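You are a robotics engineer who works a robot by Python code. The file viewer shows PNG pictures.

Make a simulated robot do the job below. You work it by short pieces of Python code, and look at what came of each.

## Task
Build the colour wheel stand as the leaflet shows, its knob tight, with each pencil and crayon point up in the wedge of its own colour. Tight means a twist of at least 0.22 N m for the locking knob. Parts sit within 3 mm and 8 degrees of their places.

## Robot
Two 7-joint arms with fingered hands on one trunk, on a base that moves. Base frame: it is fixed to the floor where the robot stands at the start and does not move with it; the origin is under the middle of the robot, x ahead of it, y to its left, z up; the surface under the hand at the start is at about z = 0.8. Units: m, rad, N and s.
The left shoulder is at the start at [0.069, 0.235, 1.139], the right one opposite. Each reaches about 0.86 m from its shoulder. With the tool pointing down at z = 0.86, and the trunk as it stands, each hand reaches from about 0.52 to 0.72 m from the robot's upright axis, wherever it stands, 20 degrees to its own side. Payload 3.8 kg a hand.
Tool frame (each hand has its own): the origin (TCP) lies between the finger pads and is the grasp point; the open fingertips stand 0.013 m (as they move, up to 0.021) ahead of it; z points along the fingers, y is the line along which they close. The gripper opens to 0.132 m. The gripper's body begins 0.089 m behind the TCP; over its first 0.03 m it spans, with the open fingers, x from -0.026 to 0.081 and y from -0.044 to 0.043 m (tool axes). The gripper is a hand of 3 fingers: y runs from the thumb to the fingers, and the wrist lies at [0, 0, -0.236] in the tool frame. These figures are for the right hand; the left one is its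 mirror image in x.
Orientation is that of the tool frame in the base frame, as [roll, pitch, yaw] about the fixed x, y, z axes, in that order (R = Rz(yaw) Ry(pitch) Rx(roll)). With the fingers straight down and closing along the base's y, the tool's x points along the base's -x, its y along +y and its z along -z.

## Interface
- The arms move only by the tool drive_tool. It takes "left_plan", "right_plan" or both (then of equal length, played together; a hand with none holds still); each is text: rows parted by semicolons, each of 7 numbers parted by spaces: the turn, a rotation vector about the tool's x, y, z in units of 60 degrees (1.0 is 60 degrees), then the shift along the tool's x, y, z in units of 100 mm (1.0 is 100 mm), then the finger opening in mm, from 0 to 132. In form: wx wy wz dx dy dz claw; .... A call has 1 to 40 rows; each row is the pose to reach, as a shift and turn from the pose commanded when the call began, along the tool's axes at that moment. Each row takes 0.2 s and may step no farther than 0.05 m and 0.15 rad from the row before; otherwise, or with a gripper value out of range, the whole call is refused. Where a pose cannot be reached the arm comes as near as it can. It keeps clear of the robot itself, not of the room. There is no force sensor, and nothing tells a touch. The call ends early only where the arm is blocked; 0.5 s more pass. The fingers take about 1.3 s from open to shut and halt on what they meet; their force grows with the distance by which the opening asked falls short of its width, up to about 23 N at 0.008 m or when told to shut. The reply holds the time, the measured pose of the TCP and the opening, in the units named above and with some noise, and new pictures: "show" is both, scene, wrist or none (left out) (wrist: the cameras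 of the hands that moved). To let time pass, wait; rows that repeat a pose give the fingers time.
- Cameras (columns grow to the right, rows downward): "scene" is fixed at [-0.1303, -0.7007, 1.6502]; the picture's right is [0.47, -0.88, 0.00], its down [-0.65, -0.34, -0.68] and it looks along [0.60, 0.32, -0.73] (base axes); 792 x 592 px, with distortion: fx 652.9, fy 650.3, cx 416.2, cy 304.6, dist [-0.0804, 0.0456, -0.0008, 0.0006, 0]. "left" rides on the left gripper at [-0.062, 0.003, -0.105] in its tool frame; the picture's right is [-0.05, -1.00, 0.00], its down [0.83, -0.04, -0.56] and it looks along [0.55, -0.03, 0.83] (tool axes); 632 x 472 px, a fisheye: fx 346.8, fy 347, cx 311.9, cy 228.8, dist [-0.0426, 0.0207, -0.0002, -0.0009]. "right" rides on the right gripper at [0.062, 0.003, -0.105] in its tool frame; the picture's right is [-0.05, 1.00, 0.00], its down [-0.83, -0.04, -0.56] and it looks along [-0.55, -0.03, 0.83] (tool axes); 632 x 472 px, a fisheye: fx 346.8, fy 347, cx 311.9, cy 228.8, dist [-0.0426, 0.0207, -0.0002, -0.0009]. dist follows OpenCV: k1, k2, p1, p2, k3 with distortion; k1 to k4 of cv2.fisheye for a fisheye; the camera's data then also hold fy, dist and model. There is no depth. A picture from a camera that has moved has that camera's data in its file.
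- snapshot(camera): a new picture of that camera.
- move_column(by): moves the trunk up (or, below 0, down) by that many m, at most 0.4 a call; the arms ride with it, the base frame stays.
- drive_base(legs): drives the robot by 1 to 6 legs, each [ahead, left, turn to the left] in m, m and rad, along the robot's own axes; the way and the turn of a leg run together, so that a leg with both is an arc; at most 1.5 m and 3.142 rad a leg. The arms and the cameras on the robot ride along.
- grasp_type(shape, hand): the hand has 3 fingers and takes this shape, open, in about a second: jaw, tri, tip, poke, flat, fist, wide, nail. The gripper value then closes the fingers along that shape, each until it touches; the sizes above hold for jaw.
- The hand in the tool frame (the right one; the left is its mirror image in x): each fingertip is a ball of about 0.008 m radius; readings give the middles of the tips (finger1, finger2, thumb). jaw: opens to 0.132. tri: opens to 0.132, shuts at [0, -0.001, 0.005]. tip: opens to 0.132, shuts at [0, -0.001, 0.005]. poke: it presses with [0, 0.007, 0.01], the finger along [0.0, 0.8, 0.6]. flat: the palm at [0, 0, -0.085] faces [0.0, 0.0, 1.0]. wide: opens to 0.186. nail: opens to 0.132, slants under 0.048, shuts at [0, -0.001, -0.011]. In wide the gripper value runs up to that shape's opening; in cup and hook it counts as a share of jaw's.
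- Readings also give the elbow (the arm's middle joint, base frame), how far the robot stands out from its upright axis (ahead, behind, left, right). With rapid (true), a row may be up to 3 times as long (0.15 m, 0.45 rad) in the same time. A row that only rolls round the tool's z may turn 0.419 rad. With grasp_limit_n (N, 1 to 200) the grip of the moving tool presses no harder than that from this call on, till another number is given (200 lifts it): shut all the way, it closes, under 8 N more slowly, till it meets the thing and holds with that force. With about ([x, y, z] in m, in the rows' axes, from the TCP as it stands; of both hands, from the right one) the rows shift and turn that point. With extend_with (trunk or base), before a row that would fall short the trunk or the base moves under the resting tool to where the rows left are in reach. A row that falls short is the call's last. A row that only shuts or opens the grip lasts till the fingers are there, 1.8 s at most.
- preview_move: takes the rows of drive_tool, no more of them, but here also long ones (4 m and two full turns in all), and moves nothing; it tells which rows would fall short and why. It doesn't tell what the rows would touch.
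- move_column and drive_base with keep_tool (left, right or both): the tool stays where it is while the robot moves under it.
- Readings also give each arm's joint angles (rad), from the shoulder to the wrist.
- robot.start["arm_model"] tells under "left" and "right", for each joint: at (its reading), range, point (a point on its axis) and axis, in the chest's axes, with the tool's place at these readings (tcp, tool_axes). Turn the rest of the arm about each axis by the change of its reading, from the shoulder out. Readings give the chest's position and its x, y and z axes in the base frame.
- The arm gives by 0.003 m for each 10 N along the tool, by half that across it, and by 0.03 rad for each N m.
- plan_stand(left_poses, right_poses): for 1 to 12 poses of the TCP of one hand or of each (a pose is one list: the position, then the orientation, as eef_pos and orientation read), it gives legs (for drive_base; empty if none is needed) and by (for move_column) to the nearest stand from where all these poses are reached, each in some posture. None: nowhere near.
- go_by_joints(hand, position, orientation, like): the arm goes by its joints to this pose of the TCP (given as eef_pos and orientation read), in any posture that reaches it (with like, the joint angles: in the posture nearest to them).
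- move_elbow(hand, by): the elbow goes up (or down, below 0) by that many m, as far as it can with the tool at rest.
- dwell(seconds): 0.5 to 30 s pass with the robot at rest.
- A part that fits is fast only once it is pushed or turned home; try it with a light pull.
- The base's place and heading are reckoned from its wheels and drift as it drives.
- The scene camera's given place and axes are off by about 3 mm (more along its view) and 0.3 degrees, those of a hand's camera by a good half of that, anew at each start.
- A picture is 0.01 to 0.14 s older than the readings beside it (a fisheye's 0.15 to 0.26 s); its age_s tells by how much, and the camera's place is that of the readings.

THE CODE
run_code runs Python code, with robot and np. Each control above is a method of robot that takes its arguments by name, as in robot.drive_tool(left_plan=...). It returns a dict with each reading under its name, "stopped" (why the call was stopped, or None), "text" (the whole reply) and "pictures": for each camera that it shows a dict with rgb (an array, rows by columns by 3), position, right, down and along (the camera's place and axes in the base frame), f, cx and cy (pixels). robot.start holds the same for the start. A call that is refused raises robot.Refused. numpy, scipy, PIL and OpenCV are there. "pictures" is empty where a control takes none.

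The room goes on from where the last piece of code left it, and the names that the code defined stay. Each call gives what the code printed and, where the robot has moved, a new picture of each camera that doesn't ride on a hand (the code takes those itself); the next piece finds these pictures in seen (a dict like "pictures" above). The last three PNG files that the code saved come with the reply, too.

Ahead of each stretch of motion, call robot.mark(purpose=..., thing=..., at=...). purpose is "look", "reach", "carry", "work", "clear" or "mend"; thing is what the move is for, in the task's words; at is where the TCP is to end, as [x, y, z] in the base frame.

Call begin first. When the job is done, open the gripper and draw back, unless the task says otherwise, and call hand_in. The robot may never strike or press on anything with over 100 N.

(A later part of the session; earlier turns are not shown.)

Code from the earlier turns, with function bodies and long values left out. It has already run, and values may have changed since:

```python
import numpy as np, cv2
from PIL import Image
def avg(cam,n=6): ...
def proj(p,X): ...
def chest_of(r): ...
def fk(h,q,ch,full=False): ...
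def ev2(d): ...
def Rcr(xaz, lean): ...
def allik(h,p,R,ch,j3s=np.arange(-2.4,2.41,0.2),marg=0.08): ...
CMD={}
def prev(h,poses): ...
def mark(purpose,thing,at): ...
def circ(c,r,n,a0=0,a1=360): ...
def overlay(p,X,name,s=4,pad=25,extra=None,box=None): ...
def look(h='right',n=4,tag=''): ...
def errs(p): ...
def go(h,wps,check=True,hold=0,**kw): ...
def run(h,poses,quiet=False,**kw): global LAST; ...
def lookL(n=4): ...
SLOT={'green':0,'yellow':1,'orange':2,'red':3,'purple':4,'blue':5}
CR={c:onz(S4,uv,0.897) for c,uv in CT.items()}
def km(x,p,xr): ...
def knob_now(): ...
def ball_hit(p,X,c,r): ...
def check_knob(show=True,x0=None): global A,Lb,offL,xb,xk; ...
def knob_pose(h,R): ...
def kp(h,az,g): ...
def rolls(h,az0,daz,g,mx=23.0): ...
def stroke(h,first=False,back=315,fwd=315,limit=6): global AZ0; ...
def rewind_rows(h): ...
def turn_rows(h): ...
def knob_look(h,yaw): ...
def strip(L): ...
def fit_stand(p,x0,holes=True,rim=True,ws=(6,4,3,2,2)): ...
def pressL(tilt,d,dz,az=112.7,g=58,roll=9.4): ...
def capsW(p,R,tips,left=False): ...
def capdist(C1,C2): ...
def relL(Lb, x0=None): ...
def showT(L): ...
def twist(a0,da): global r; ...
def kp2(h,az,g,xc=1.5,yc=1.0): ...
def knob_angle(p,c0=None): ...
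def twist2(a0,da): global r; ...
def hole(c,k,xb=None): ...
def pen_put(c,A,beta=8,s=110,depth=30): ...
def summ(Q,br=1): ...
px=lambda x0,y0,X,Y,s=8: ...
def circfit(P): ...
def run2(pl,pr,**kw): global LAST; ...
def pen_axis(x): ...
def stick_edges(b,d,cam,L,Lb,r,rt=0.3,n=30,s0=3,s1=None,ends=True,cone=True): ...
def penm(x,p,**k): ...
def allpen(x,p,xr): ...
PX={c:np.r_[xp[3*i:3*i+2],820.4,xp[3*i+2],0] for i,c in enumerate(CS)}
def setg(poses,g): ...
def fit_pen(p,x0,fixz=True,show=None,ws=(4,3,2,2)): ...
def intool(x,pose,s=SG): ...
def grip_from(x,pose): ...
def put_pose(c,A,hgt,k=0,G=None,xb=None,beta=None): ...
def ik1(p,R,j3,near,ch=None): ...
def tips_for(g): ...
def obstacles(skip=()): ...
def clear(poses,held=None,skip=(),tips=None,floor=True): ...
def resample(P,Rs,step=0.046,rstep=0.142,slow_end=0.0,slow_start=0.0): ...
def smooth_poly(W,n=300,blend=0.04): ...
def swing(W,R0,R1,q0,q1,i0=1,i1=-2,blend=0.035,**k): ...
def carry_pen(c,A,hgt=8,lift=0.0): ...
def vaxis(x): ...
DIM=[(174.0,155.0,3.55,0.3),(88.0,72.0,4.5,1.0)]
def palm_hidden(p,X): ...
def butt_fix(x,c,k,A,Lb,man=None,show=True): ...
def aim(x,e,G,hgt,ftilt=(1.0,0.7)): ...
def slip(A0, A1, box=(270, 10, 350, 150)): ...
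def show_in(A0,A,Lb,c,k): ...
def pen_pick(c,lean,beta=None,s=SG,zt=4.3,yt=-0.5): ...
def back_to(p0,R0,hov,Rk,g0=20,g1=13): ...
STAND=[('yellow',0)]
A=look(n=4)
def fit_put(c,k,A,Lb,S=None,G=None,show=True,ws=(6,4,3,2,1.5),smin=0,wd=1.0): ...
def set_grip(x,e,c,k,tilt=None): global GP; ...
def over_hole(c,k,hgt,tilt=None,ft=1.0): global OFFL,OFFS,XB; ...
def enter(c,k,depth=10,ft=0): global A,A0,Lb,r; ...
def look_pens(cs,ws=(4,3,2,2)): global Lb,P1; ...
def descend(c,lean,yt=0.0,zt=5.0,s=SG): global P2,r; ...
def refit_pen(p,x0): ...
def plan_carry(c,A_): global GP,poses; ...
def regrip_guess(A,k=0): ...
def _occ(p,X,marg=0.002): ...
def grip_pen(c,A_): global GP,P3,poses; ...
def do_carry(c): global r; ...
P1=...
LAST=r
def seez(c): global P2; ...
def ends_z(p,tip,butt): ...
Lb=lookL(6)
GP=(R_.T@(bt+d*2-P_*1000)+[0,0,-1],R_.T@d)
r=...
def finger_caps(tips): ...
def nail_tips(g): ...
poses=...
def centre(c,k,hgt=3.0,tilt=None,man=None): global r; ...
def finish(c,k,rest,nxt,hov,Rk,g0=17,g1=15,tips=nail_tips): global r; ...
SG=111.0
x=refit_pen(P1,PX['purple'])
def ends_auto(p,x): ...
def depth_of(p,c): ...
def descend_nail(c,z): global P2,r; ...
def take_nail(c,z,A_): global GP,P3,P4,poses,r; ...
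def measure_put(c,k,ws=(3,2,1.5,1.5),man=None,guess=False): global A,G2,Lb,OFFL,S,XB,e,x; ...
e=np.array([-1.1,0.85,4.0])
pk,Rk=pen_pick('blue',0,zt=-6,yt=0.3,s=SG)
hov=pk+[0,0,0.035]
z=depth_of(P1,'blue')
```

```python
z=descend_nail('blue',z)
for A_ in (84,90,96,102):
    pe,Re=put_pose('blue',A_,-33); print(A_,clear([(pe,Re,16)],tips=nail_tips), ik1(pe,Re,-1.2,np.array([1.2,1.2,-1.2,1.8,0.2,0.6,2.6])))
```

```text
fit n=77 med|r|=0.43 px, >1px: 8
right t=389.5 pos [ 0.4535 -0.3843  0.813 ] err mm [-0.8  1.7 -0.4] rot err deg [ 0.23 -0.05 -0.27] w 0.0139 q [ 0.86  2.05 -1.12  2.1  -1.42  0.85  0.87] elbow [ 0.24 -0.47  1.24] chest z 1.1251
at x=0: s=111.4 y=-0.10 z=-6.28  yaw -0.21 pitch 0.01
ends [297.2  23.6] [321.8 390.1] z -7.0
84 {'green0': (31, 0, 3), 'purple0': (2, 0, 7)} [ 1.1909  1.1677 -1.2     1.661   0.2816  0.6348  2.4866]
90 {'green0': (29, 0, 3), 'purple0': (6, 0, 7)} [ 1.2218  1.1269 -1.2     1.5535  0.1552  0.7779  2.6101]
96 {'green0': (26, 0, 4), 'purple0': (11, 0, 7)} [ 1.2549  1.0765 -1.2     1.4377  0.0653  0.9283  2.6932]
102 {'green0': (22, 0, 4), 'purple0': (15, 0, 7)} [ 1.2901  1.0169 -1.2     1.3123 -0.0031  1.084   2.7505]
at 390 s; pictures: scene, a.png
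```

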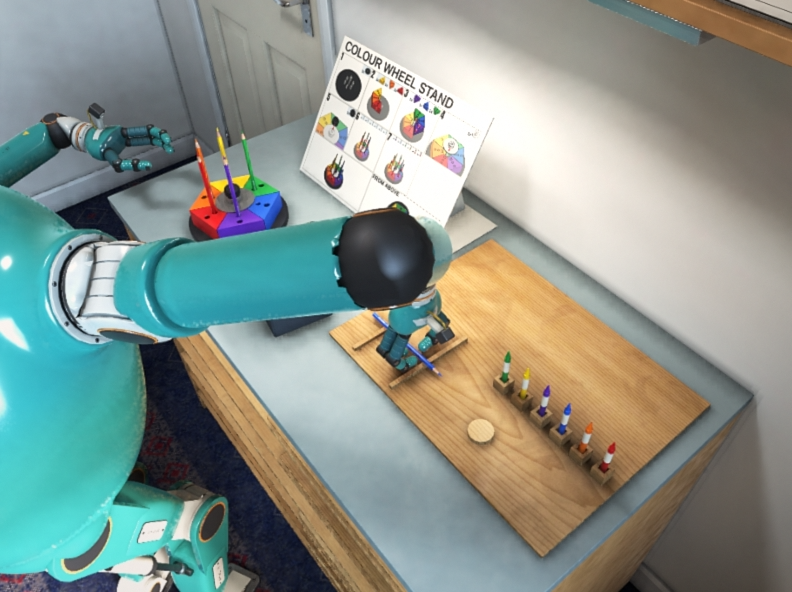

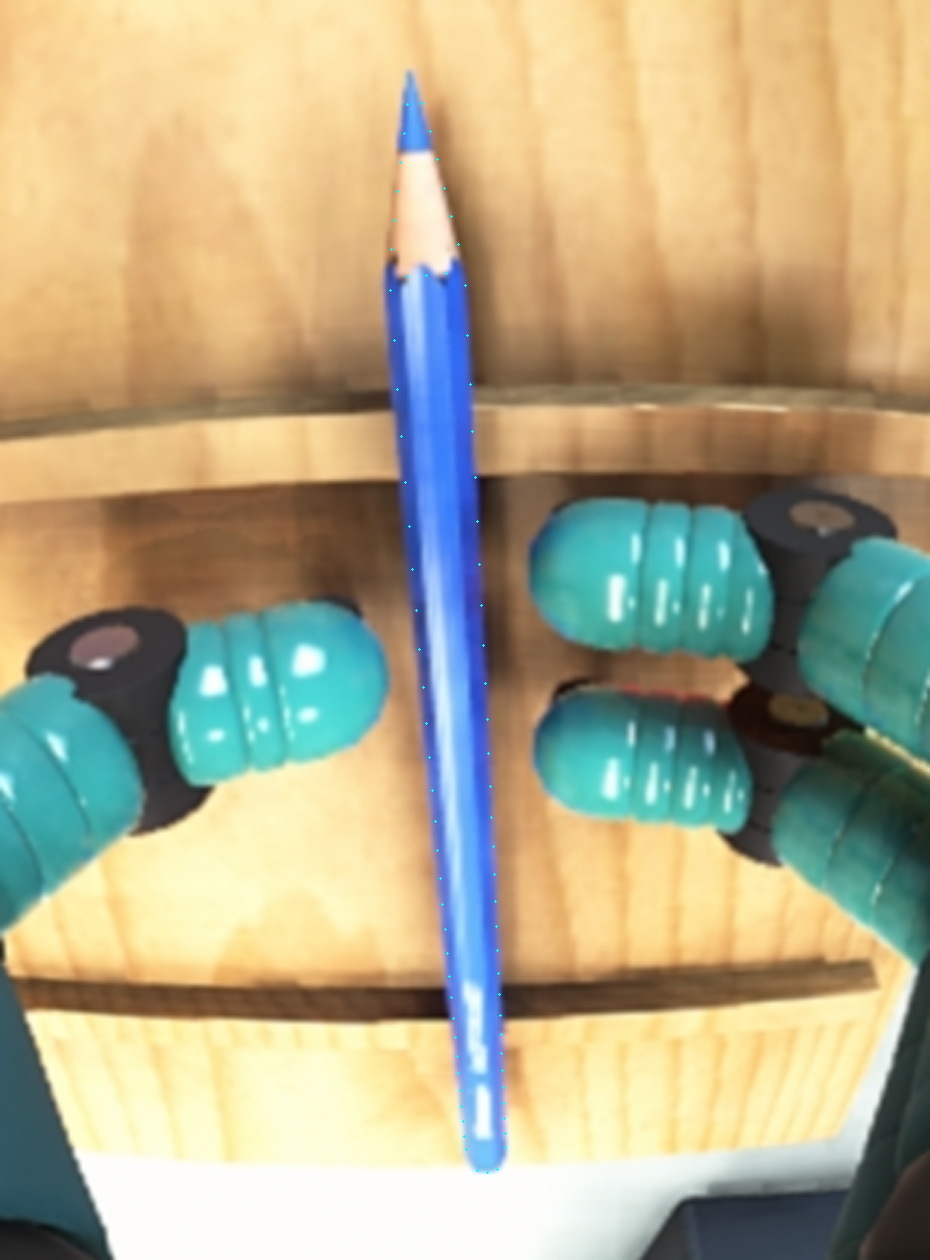

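```python
print(take_nail('blue',z,97)); print(GP); print([k for k in r.keys()])
```

```text
[[0.012, 0.0089, -0.0102], [-0.0119, 0.0089, -0.011], [0.0006, -0.0105, -0.0115]]
right t=392.3 pos [ 0.454  -0.3862  0.8388] err mm [-0.3 -0.2 -0.6] rot err deg [ 0.23 -0.05 -0.27] w 0.0013 q [ 0.88  2.11 -1.1   2.12 -1.35  0.89  0.83] elbow [ 0.23 -0.46  1.26] chest z 1.1251
[[0.0123, 0.008, -0.0111], [-0.0119, 0.0089, -0.011], [0.0006, -0.0097, -0.0115]]
at x=0: s=111.3 y=0.24 z=-6.34  yaw -0.57 pitch 0.01 z by ends -5.8
30 [ 1.42  1.35 -1.3   1.48  0.19  1.12  2.8 ] {'green0': (25, 27, 1), 'purple0': (12, 26, 7), 'knob': (28, 27, 13), 'stand': (8, 27, 13)}
at the bottom {'green0': (24, 0, 1), 'purple0': (10, 0, 7)}
30 rows: every row is in reach
True
(array([-110.2488,    1.3429,   -8.8   ]), array([ 0.9999, -0.01  , -0.0002]))
['stopped', 'text', 'clock', 'left_eef_pos', 'left_orientation', 'left_grip_width', 'left_shape', 'left_fingertips', 'left_joint angles', 'left_elbow', 'right_eef_pos', 'right_orientation', 'right_grip_width', 'right_shape', 'right_fingertips', 'right_joint angles', 'right_elbow', "right joints allow a turn about the tool's z of", 'trunk travel left (down, up)', 'robot x, y, heading', 'stands out', 'chest position', 'chest axes', 'pictures']
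at 392 s; pictures: scene, a.png
```

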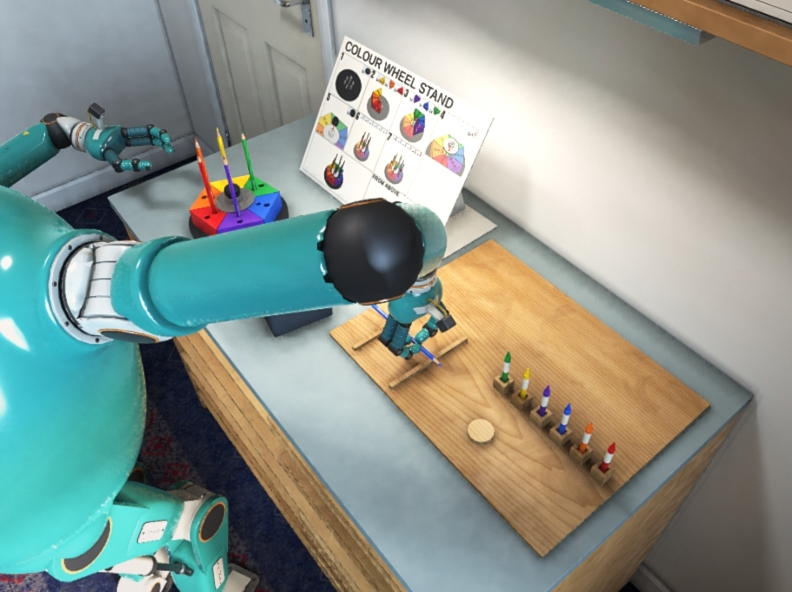

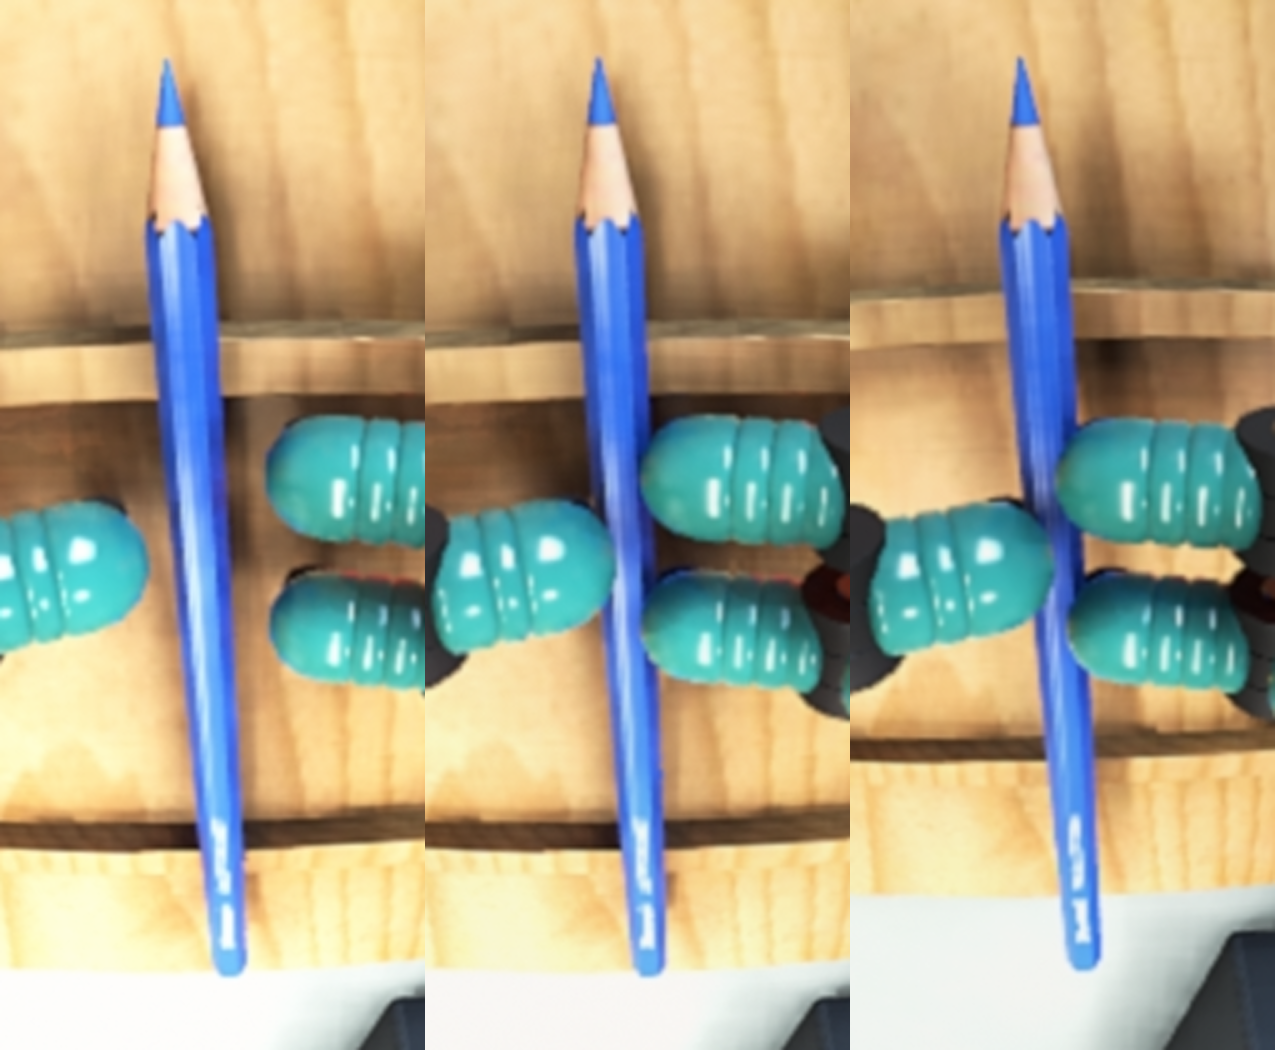

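```python
mark('carry','blue pencil',poses[-1][0]); r=run('right',poses+[poses[-1]]*2)
A=look(n=8); Lb=lookL(8); S=avg('scene',8); print(errs(A),LAST['right_fingertips'])
x,_=fit_put('blue',0,A,Lb,None,G=GP,ws=(6,4,3),show=False,wd=10); XB=x[5:9].copy(); OFFL=x[9:12].copy()
x,G2=fit_put('blue',0,A,Lb,S,G=GP,ws=(3,2,1.5,1.5),wd=10)
```

```text
right t=398.9 pos [0.6164 0.0589 0.9712] err mm [-1.1  0.6 -1.8] rot err deg [ 0.06 -0.06  0.09] w 0.0005 q [ 1.29  1.12 -1.17  1.49  0.04  0.91  2.8 ] elbow [ 0.43 -0.36  1.06] chest z 1.1278
read-cmd [-1.1  0.6 -1.8] given-cmd [-1.5  0.4 -2.1] rot [0.09 0.06 0.05] [[0.0115, 0.0082, -0.0102], [-0.0124, 0.0085, -0.0109], [0.0006, -0.0097, -0.0115]]
  fit n=426 med|r|=0.30 px, >1px: 58
butt-hole [ 0.16 -6.75  9.08] tilt [ 0.45 -0.15] stand [605.38  95.56 820.48 -13.17] offL [-1.94  7.72 -3.63 -0.17  0.05] offS [-11.5 -10.1   7.8] wedge [-0.52  0.13] 
 grip change [ 3.1 -0.6 -7.1] [ 0.    0.43 -0.2 ] at grip [ -0.1   0.5 -16.3]
  fit n=608 med|r|=0.27 px, >1px: 70
butt-hole [-0.82 -0.14  7.56] tilt [0.42 0.15] stand [605.44  95.48 820.62 -13.13] offL [-2.05  7.89 -3.74 -0.15 -0.03] offS [-11.7  -8.7   4.9] wedge [-0.57  0.1 ] 
 grip change [ 1.7 -0.7 -0.5] [0.   0.43 0.09] at grip [ 0.   0.4 -9.2]
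at 399 s; pictures: scene, a.png
```

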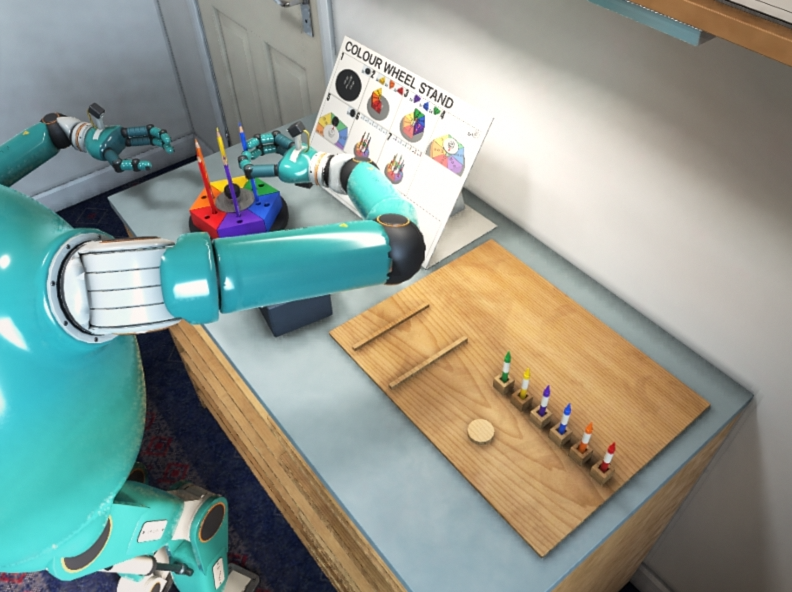

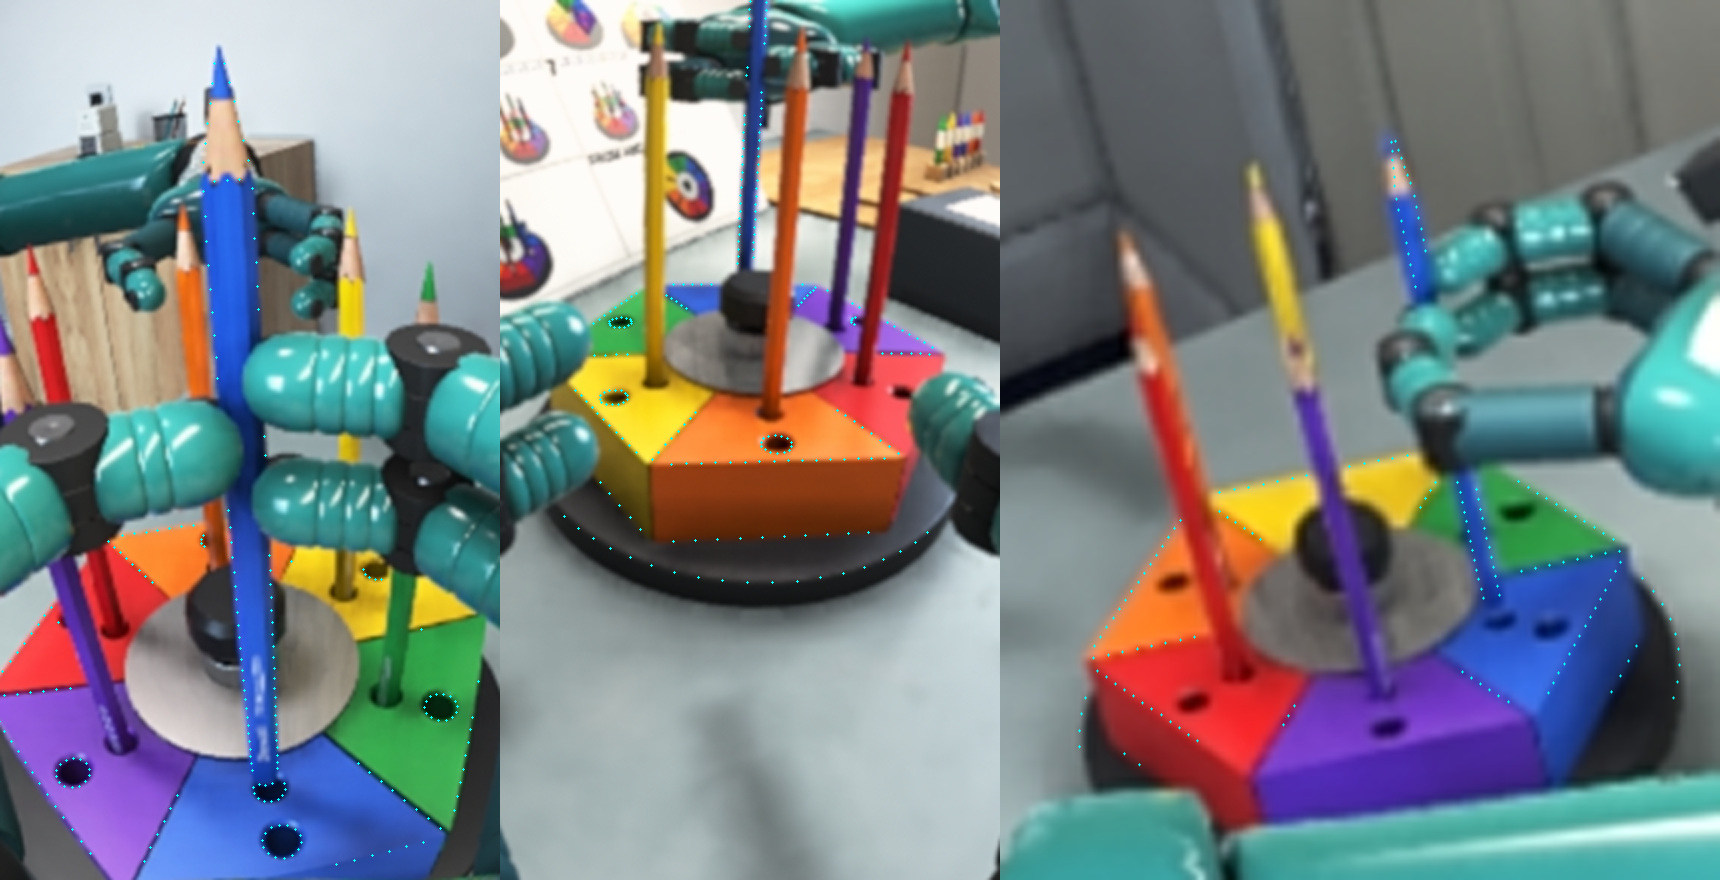

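```python
def close_up(c,k,x,e=None):
    H=hole(c,k,x[5:9])+np.r_[x[17:19],0]; B=x[:3] if e is None else H+e
    rr=DIM[k][2]; ims=[]
    for p,o,half,sc in ((A,np.zeros(3),20,18),(S,x[14:17],12,30)):
        pts=np.vstack([circ(B+o,rr-0.3,16)[0],circ(H+o,(5.5,6.35)[k],24)[0],circ(H+o-[0,0,1.25],(4.27,5.1)[k],24)[0]])/1000
        c0=proj(p,((H+B)/2+o)[None]/1000)[0].round().astype(int)
        ims.append(overlay(p,pts,None,sc,box=(c0[0]-half,c0[1]-half,c0[0]+half,c0[1]+half)))
    Image.fromarray(np.hstack(ims)).save('b.png'); print(B-H)
close_up('blue',0,x)
```

```text
[-0.8182 -0.1405  7.5566]
at 399 s; pictures: b.png
```

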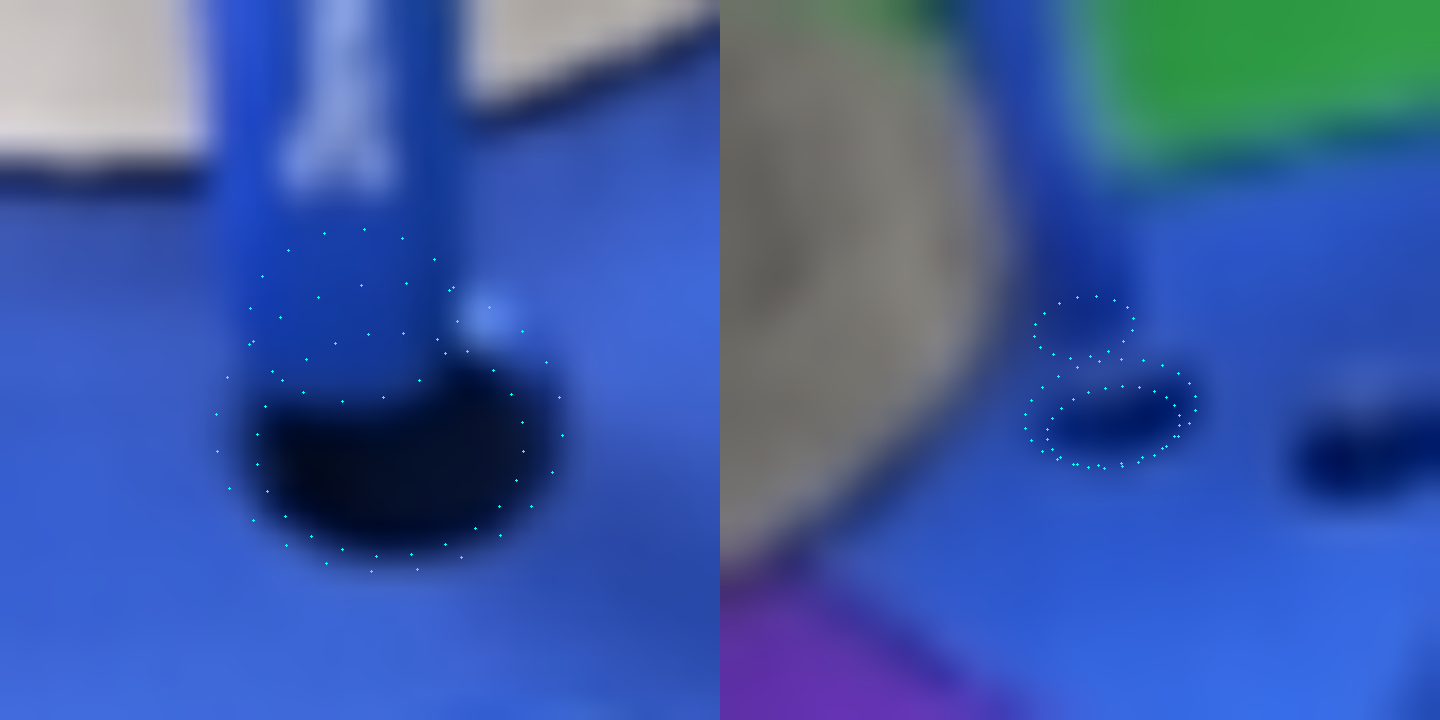

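```python
e=np.array([-0.95,0.1,7.2]); x[3:5]=[0.4,0.1]
p1,R1,g=over_hole('blue',0,2.5)
mark('carry','blue pencil',p1)
r=go('right',[(p1+[0,0,0.002],R1,g),(p1,R1,g)],step=0.005,rstep=0.03,blend=0.002,ease=False,hold=2)
A=look(n=8); Lb=lookL(8); S=avg('scene',12); print(errs(A),LAST['right_fingertips'])
x,G2=fit_put('blue',0,A,Lb,S,G=GP,ws=(3,2,1.5,1.5),wd=10); close_up('blue',0,x)
```

```text
right t=399.6 pos [0.6187 0.0572 0.9686] err mm [ 1.  -0.8  0.3] rot err deg [-0.05  0.39  0.04] w 0.0 q [ 1.29  1.11 -1.17  1.48  0.04  0.92  2.79] elbow [ 0.43 -0.36  1.06] chest z 1.1278
read-cmd [ 1.  -0.8  0.3] given-cmd [-0.1 -1.3 -1.6] rot [-0.02  0.4   0.11] [[0.0115, 0.0082, -0.0102], [-0.0124, 0.0085, -0.0109], [0.0007, -0.0083, -0.0108]]
  fit n=594 med|r|=0.29 px, >1px: 75
butt-hole [-0.02 -1.49  3.77] tilt [-0.13  0.09] stand [605.86  96.59 819.84 -13.03] offL [-2.28  6.61 -2.89 -0.17  0.06] offS [-11.5  -9.    4.9] wedge [-0.69  0.13] 
 grip change [ 0.5  0.3 -0.4] [-0.   -0.12  0.1 ] at grip [ 0.   0.3 -9.2]
[-0.0155 -1.4857  3.7662]
at 400 s; pictures: scene, a.png, b.png
```

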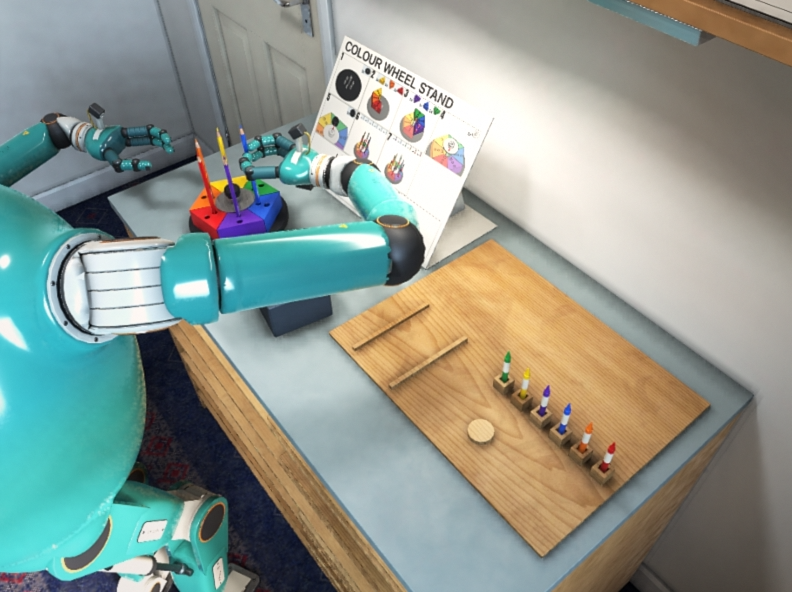

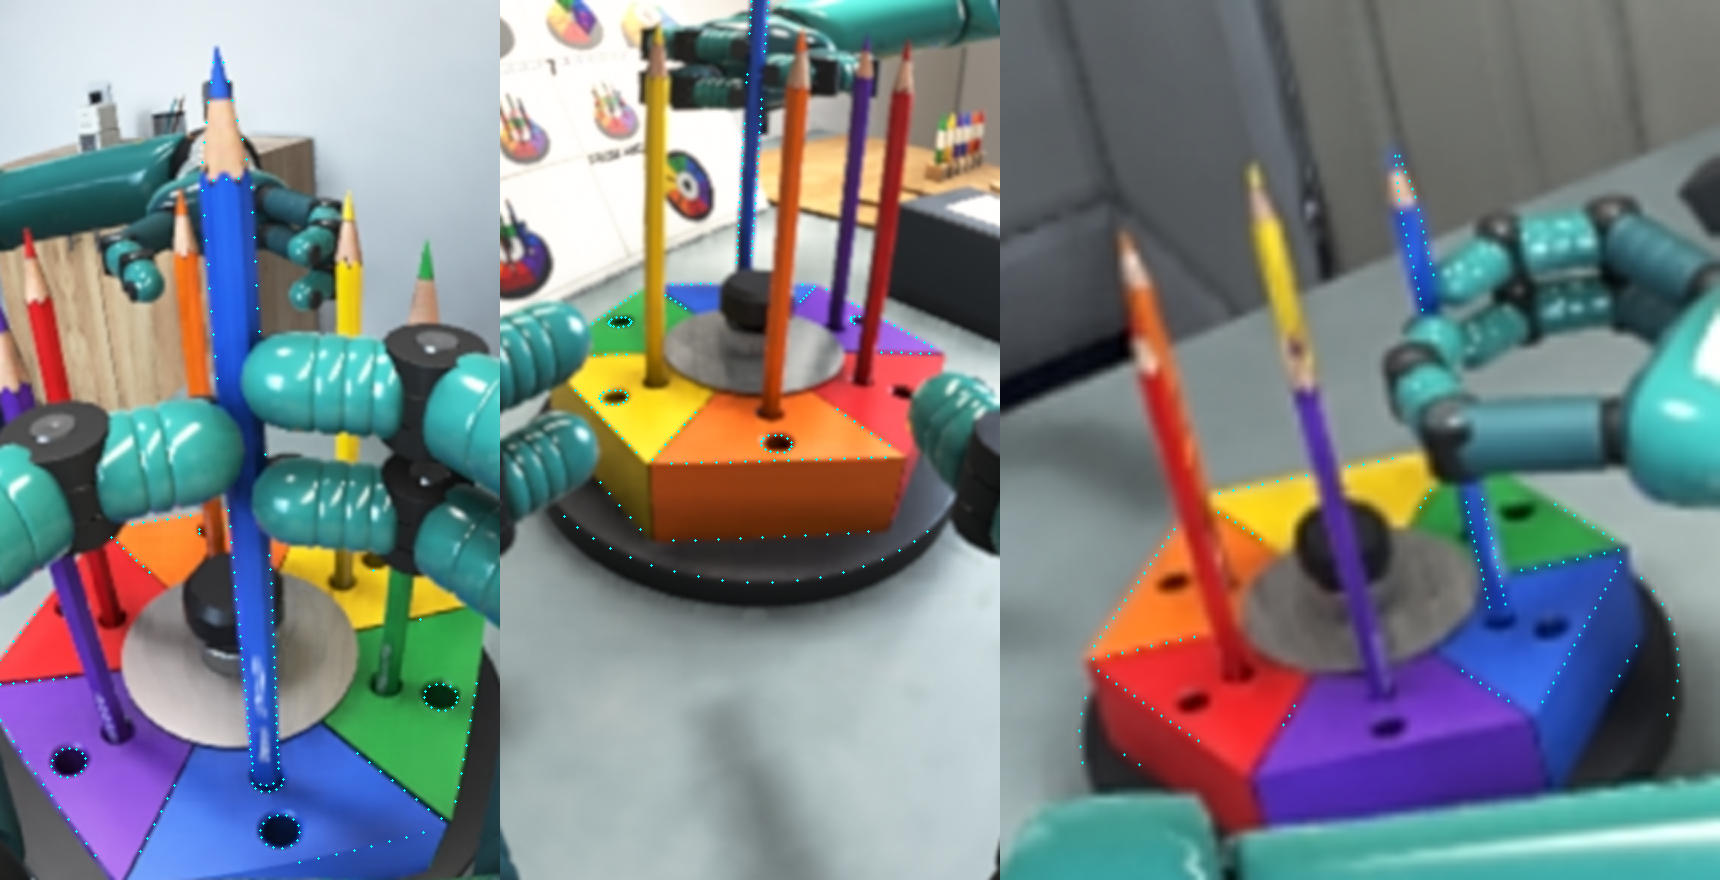

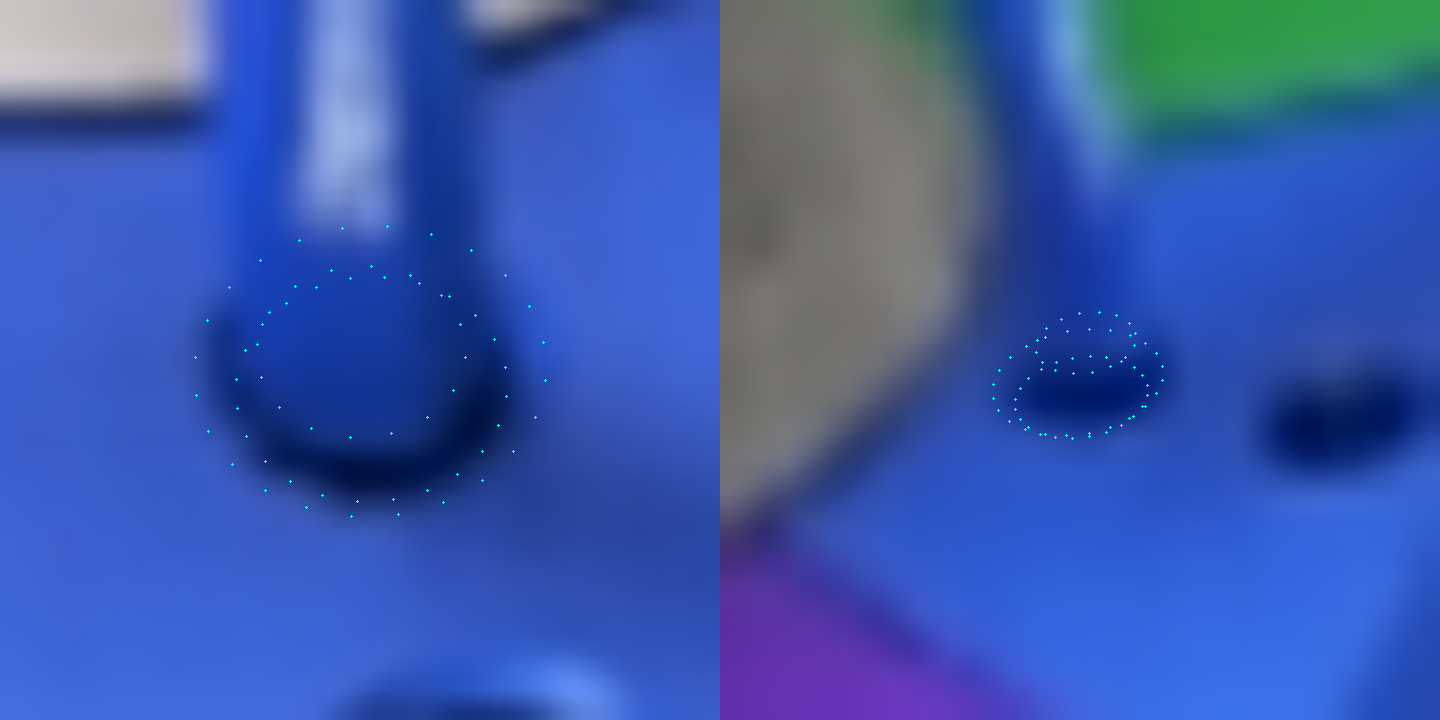

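```python
x[3:5]=0; e=np.array([0.0,-1.2,2.7]); enter('blue',0)
```

```text
right t=401.1 pos [0.6172 0.0598 0.9545] err mm [-0.5  0.6 -1.1] rot err deg [-0.04  0.34  0.04] w 0.0 q [ 1.27  1.09 -1.17  1.46  0.04  0.92  2.77] elbow [ 0.43 -0.36  1.05] chest z 1.1278
[[0.0115, 0.0082, -0.0102], [-0.0124, 0.0085, -0.0109], [0.0007, -0.0083, -0.0108]]
at 401 s; pictures: scene, c.png
```

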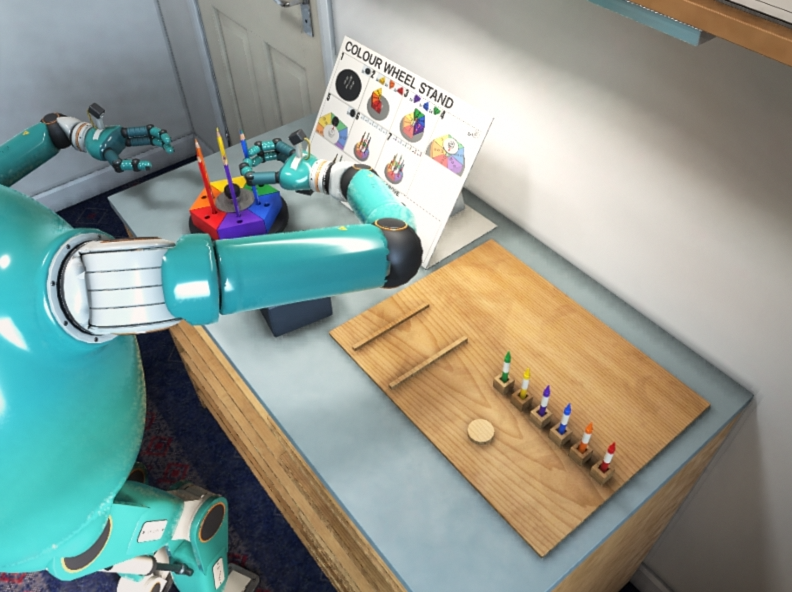

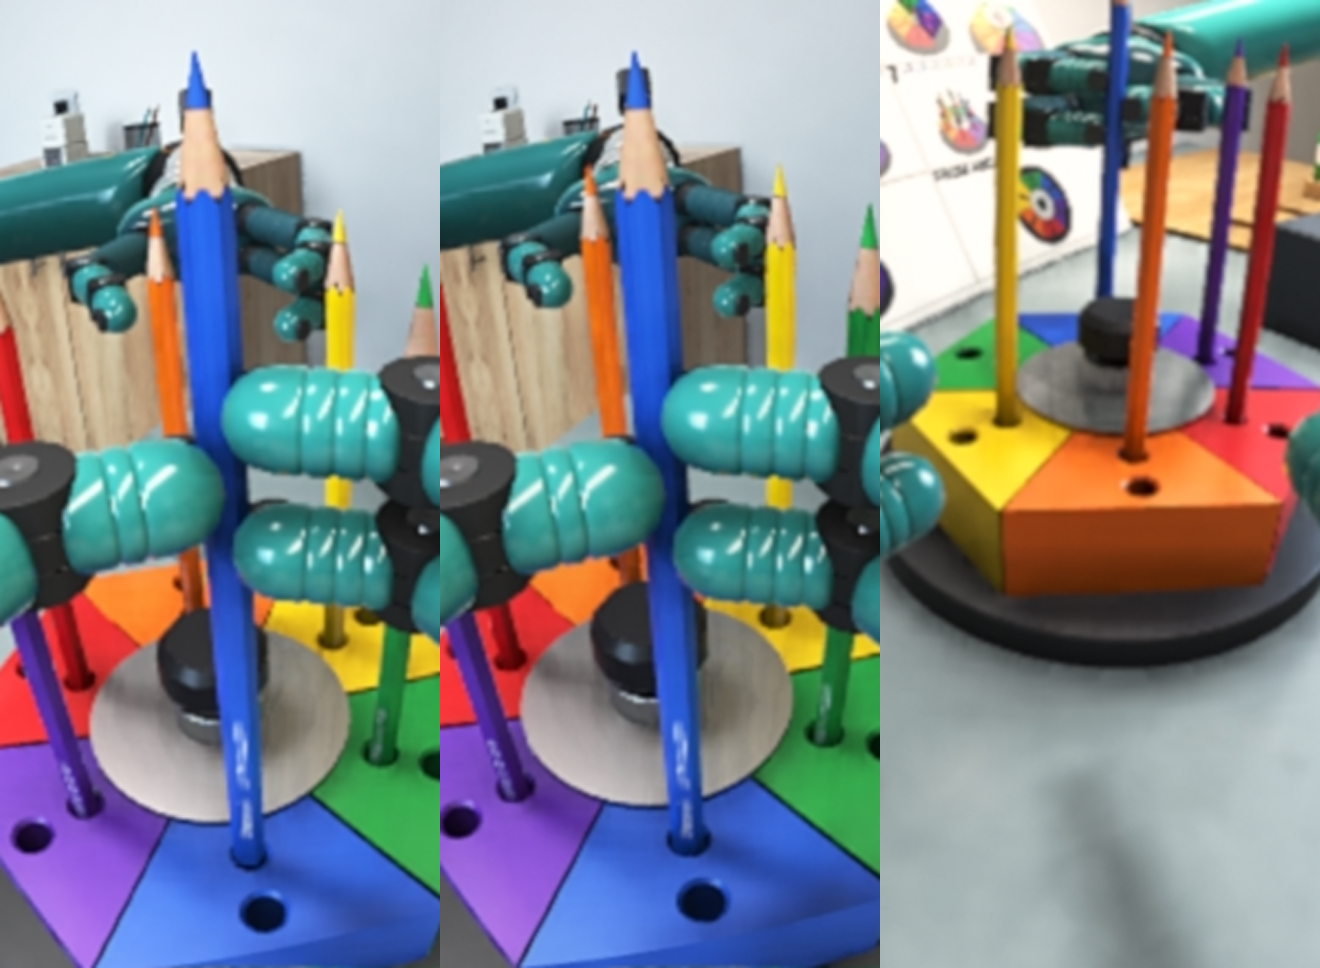

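```python
ch=chest_of(LAST); XT=np.array([605,101.5,818,-13.2])
def show_ik(name,p,R,j3s=(-1.8,-1.4,-1.0,-0.6,-0.2)):
    Q=[q for q in allik('right',p,R,ch,j3s=j3s,marg=0.0) if q[5]>0]
    print(name,np.round(p,3))
    for q in Q: print('    ',q.round(2),'elbow',fk('right',q,ch,True)[2][3].round(2))
for c in SLOT:
    phi=XT[3]+60*SLOT[c]; H=hole(c,1,XT)/1000
    show_ik(c+' put',H+[0,0,0.065],Rcr(phi+28,0),(-1.4,-1.0,-0.6))
for c,v in CR.items(): show_ik(c+' pick',np.r_[v[:2],0.882],Rcr(247.5,0),(-1.4,-1.0,-0.6))
for c in ('yellow','green','orange'):
    phi=XT[3]+60*SLOT[c]; H=hole(c,1,XT)/1000
    show_ik(c+' over the top',np.r_[H[:2],1.075],Rcr(phi+28,0),(-1.4,-1.0,-0.6))
    show_ik(c+' outside',np.r_[H[:2]+0.035*ev2(phi),0.94],Rcr(phi+28,0),(-1.4,-1.0,-0.6))
```

```text
green put [0.67  0.086 0.919]
     [ 1.94  0.62 -1.4   1.14 -1.45  1.52 -0.76] elbow [ 0.5  -0.16  1.17]
     [ 1.75  0.55 -1.    1.14 -1.78  1.75 -0.77] elbow [ 0.5  -0.16  1.11]
     [ 1.59  0.39 -0.6   1.13 -2.16  1.97 -0.87] elbow [ 0.49 -0.13  1.05]
yellow put [0.651 0.15  0.919]
     [ 1.98  0.46 -1.4   1.02 -1.45  1.53 -1.75] elbow [ 0.5  -0.11  1.16]
     [ 1.8   0.38 -1.    1.02 -1.81  1.75 -1.77] elbow [ 0.49 -0.1   1.11]
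     [ 1.66  0.23 -0.6   1.01 -2.23  1.95 -1.87] elbow [ 0.48 -0.08  1.06]
orange put [0.586 0.165 0.919]
     [ 1.99  0.51 -1.4   1.32 -1.44  1.51 -2.55] elbow [ 0.5  -0.12  1.17]
     [ 1.75  0.41 -1.    1.31 -1.78  1.79 -2.57] elbow [ 0.5  -0.11  1.1 ]
red put [0.54  0.117 0.919]
     [ 1.96  0.69 -1.4   1.67 -1.45  1.48  2.85] elbow [ 0.5  -0.18  1.18]
     [ 1.68  0.57 -1.    1.66 -1.71  1.81  2.84] elbow [ 0.5  -0.17  1.09]
purple put [0.559 0.053 0.919]
     [ 1.92  0.87 -1.4   1.76 -1.45  1.47  1.71] elbow [ 0.49 -0.24  1.18]
     [ 1.64  0.76 -1.    1.75 -1.66  1.77  1.71] elbow [ 0.49 -0.23  1.1 ]
blue put [0.624 0.038 0.919]
     [ 1.91  0.84 -1.4   1.51 -1.45  1.49  0.44] elbow [ 0.49 -0.23  1.18]
     [ 1.66  0.75 -1.    1.51 -1.7   1.76  0.44] elbow [ 0.5  -0.23  1.1 ]
green pick [ 0.467 -0.537  0.882]
     [ 1.13  2.14 -1.4   1.65 -1.07  1.04  0.23] elbow [ 0.21 -0.47  1.26]
     [ 0.57  2.19 -1.    1.63 -0.85  0.92  0.13] elbow [ 0.23 -0.45  1.28]
yellow pick [ 0.451 -0.574  0.882]
     [ 1.03  2.15 -1.4   1.54 -0.96  1.02  0.07] elbow [ 0.21 -0.47  1.26]
     [ 0.43  2.21 -1.    1.53 -0.69  0.9  -0.07] elbow [ 0.24 -0.45  1.29]
purple pick [ 0.437 -0.611  0.882]
     [ 0.93  2.14 -1.4   1.42 -0.83  1.01 -0.1 ] elbow [ 0.22 -0.47  1.26]
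     [ 0.31  2.2  -1.    1.4  -0.53  0.91 -0.26] elbow [ 0.25 -0.45  1.28]
blue pick [ 0.421 -0.647  0.882]
     [ 0.82  2.11 -1.4   1.28 -0.7   1.02 -0.28] elbow [ 0.22 -0.47  1.25]
     [ 0.2   2.16 -1.    1.26 -0.4   0.95 -0.42] elbow [ 0.25 -0.45  1.27]
orange pick [ 0.405 -0.685  0.882]
     [ 0.71  2.06 -1.4   1.1  -0.56  1.06 -0.45] elbow [ 0.23 -0.47  1.24]
     [ 0.13  2.09 -1.    1.09 -0.33  1.03 -0.55] elbow [ 0.25 -0.46  1.25]
red pick [ 0.388 -0.721  0.882]
     [ 0.62  1.98 -1.4   0.88 -0.44  1.15 -0.6 ] elbow [ 0.24 -0.48  1.22]
     [ 0.14  1.98 -1.    0.87 -0.34  1.14 -0.63] elbow [ 0.25 -0.48  1.22]
     [-0.39  2.01 -0.6   0.84 -0.19  1.13 -0.68] elbow [ 0.26 -0.47  1.22]
yellow over the top [0.651 0.15  1.075]
     [ 2.25  0.44 -1.4   0.8  -1.27  1.75 -1.87] elbow [ 0.47 -0.08  1.25]
     [ 2.11  0.38 -1.    0.8  -1.64  1.92 -1.85] elbow [ 0.48 -0.08  1.21]
yellow outside [0.674 0.175 0.94 ]
     [ 2.04  0.29 -1.4   0.67 -1.42  1.58 -1.92] elbow [ 0.48 -0.05  1.17]
     [ 1.92  0.24 -1.    0.67 -1.82  1.73 -1.93] elbow [ 0.48 -0.05  1.14]
     [ 1.83  0.14 -0.6   0.67 -2.24  1.86 -2.  ] elbow [ 0.47 -0.03  1.11]
green over the top [0.67  0.086 1.075]
     [ 2.21  0.62 -1.4   0.95 -1.28  1.75 -0.86] elbow [ 0.48 -0.14  1.25]
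     [ 2.05  0.55 -1.    0.95 -1.62  1.93 -0.83] elbow [ 0.49 -0.13  1.21]
green outside [0.704 0.078 0.94 ]
     [ 1.98  0.57 -1.4   0.92 -1.43  1.57 -0.91] elbow [ 0.5  -0.14  1.17]
     [ 1.82  0.5  -1.    0.92 -1.78  1.75 -0.92] elbow [ 0.5  -0.14  1.13]
     [ 1.7   0.38 -0.6   0.91 -2.17  1.93 -1.  ] elbow [ 0.49 -0.12  1.09]
orange over the top [0.586 0.165 1.075]
     [ 2.28  0.53 -1.4   1.15 -1.2   1.69 -2.65] elbow [ 0.47 -0.11  1.27]
     [ 2.08  0.45 -1.    1.15 -1.53  1.92 -2.61] elbow [ 0.49 -0.1   1.21]
orange outside [0.576 0.199 0.94 ]
     [ 2.05  0.42 -1.4   1.22 -1.4   1.53 -2.55] elbow [ 0.49 -0.09  1.18]
     [ 1.83  0.32 -1.    1.21 -1.77  1.8  -2.55] elbow [ 0.49 -0.08  1.11]
at 401 s; pictures: none, as the robot has not moved
```

```python
CRh={c:np.array(v[:2])+[-0.002,0.001] for c,v in CR.items()}
Rk=Rcr(247.5,0); hov=np.r_[CRh['green'],0.945]-Rk@np.array([0,0.0035,0])
p0,R0,g=CMD['right']; down=[(p0-[0,0,f*23/1000],R0,g) for f in (0.13,0.4,0.67,0.89,1)]; pe=down[-1][0]
q0=np.array(LAST['right_joint angles']); q1=ik1(hov,Rk,-1.3,np.array([1.1,2.1,-1.3,1.6,-1.1,1.1,0.2])); print(q1.round(2))
zb=np.r_[R0[:2,2],0]; zb/=np.linalg.norm(zb)
W=[pe,pe-zb*0.035+[0,0,0.002],pe-zb*0.11+[0,0,0.035],np.r_[hov[:2]*0.75+(pe-zb*0.11)[:2]*0.25,0.985],hov+[0,0,0.015],hov]
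bk=[(p,R,16) for p,R in swing(W,R0,Rk,q0,q1,2,4,blend=0.025,slow_start=1)]
STAND.append(('blue',0)); rel=[(pe,R0,16)]
cl=clear(bk,skip=[('blue',0)],tips=nail_tips); print(cl,clear(bk[4:],tips=nail_tips)); ok=prev('right',down+rel+bk)
if ok and min(v[0] for v in cl.values())>3:
    mark('carry','blue pencil',pe); r=run('right',down+rel,quiet=True)
    mark('reach','green crayon',hov); r=run('right',bk)
    r=robot.grasp_type(shape='tri',hand='right'); LAST=r; CMD['right']=(CMD['right'][0],CMD['right'][1],132); print(r['text'])
    C1=look(n=8); Lb=lookL(6); print(errs(C1))
    Image.fromarray(np.hstack([cv2.resize(C1['rgb'],None,fx=2,fy=2,interpolation=2),cv2.resize(Lb['rgb'][:,190:440],None,fx=2,fy=2,interpolation=2)])).save('a.png')
else: STAND.pop()
```

```text
[ 1.18  2.21 -1.3   1.63 -1.06  1.22  0.22]
{'green0': (33, 0, 4), 'purple0': (18, 0, 7), 'leaflet': (36, 3, 12)} {'leaflet': (40, 0, 12)}
34 rows: every row is in reach
right t=409.3 pos [ 0.4691 -0.5354  0.9453] err mm [1.3 1.7 0.3] rot err deg [ 0.12 -0.15  0.2 ] w 0.0145 q [ 0.96  2.23 -1.16  1.62 -0.96  1.15  0.17] elbow [ 0.2  -0.45  1.29] chest z 1.1276
clock: 410.2
left_eef_pos: [0.5825, 0.2621, 0.9242]
left_orientation: [-3.128, 1.522, 1.758]
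left_grip_width: 0.0577
left_shape: jaw
left_fingertips: [[-0.0114, 0.0375, 0.0047], [0.0125, 0.0375, 0.0051], [-0.0004, -0.0382, 0.005]]
left_joint angles: [0.805, 0.785, -0.248, 1.384, -0.829, 1.271, -3.007]
left_elbow: [0.241, 0.5127, 0.9239]
right_eef_pos: [0.469, -0.5354, 0.9452]
right_orientation: [-3.14, 0.003, -1.96]
right_grip_width: 0.1251
right_shape: tri
right_fingertips: [[0.0127, 0.0684, 0.0062], [-0.0123, 0.0688, 0.0072], [-0.0002, -0.0732, 0.0047]]
right_joint angles: [0.955, 2.232, -1.155, 1.616, -0.958, 1.152, 0.175]
right_elbow: [0.2023, -0.4531, 1.2862]
trunk travel left (down, up): [-0.424, 0.058]
robot x, y, heading: [0.0757, 0.0534, 0.141]
stands out: [0.596, 0.28, 0.508, 0.718]
chest position: [0.101, 0.0563, 1.1276]
chest axes: [[0.9299, 0.131, -0.3438], [-0.1395, 0.9902, 0.0], [0.3404, 0.048, 0.9391]]
read-cmd [1.2 1.7 0.2] given-cmd [ 0.7  1.8 -0.4] rot [ 0.11 -0.22  0.03]
at 410 s; pictures: scene, a.png
```

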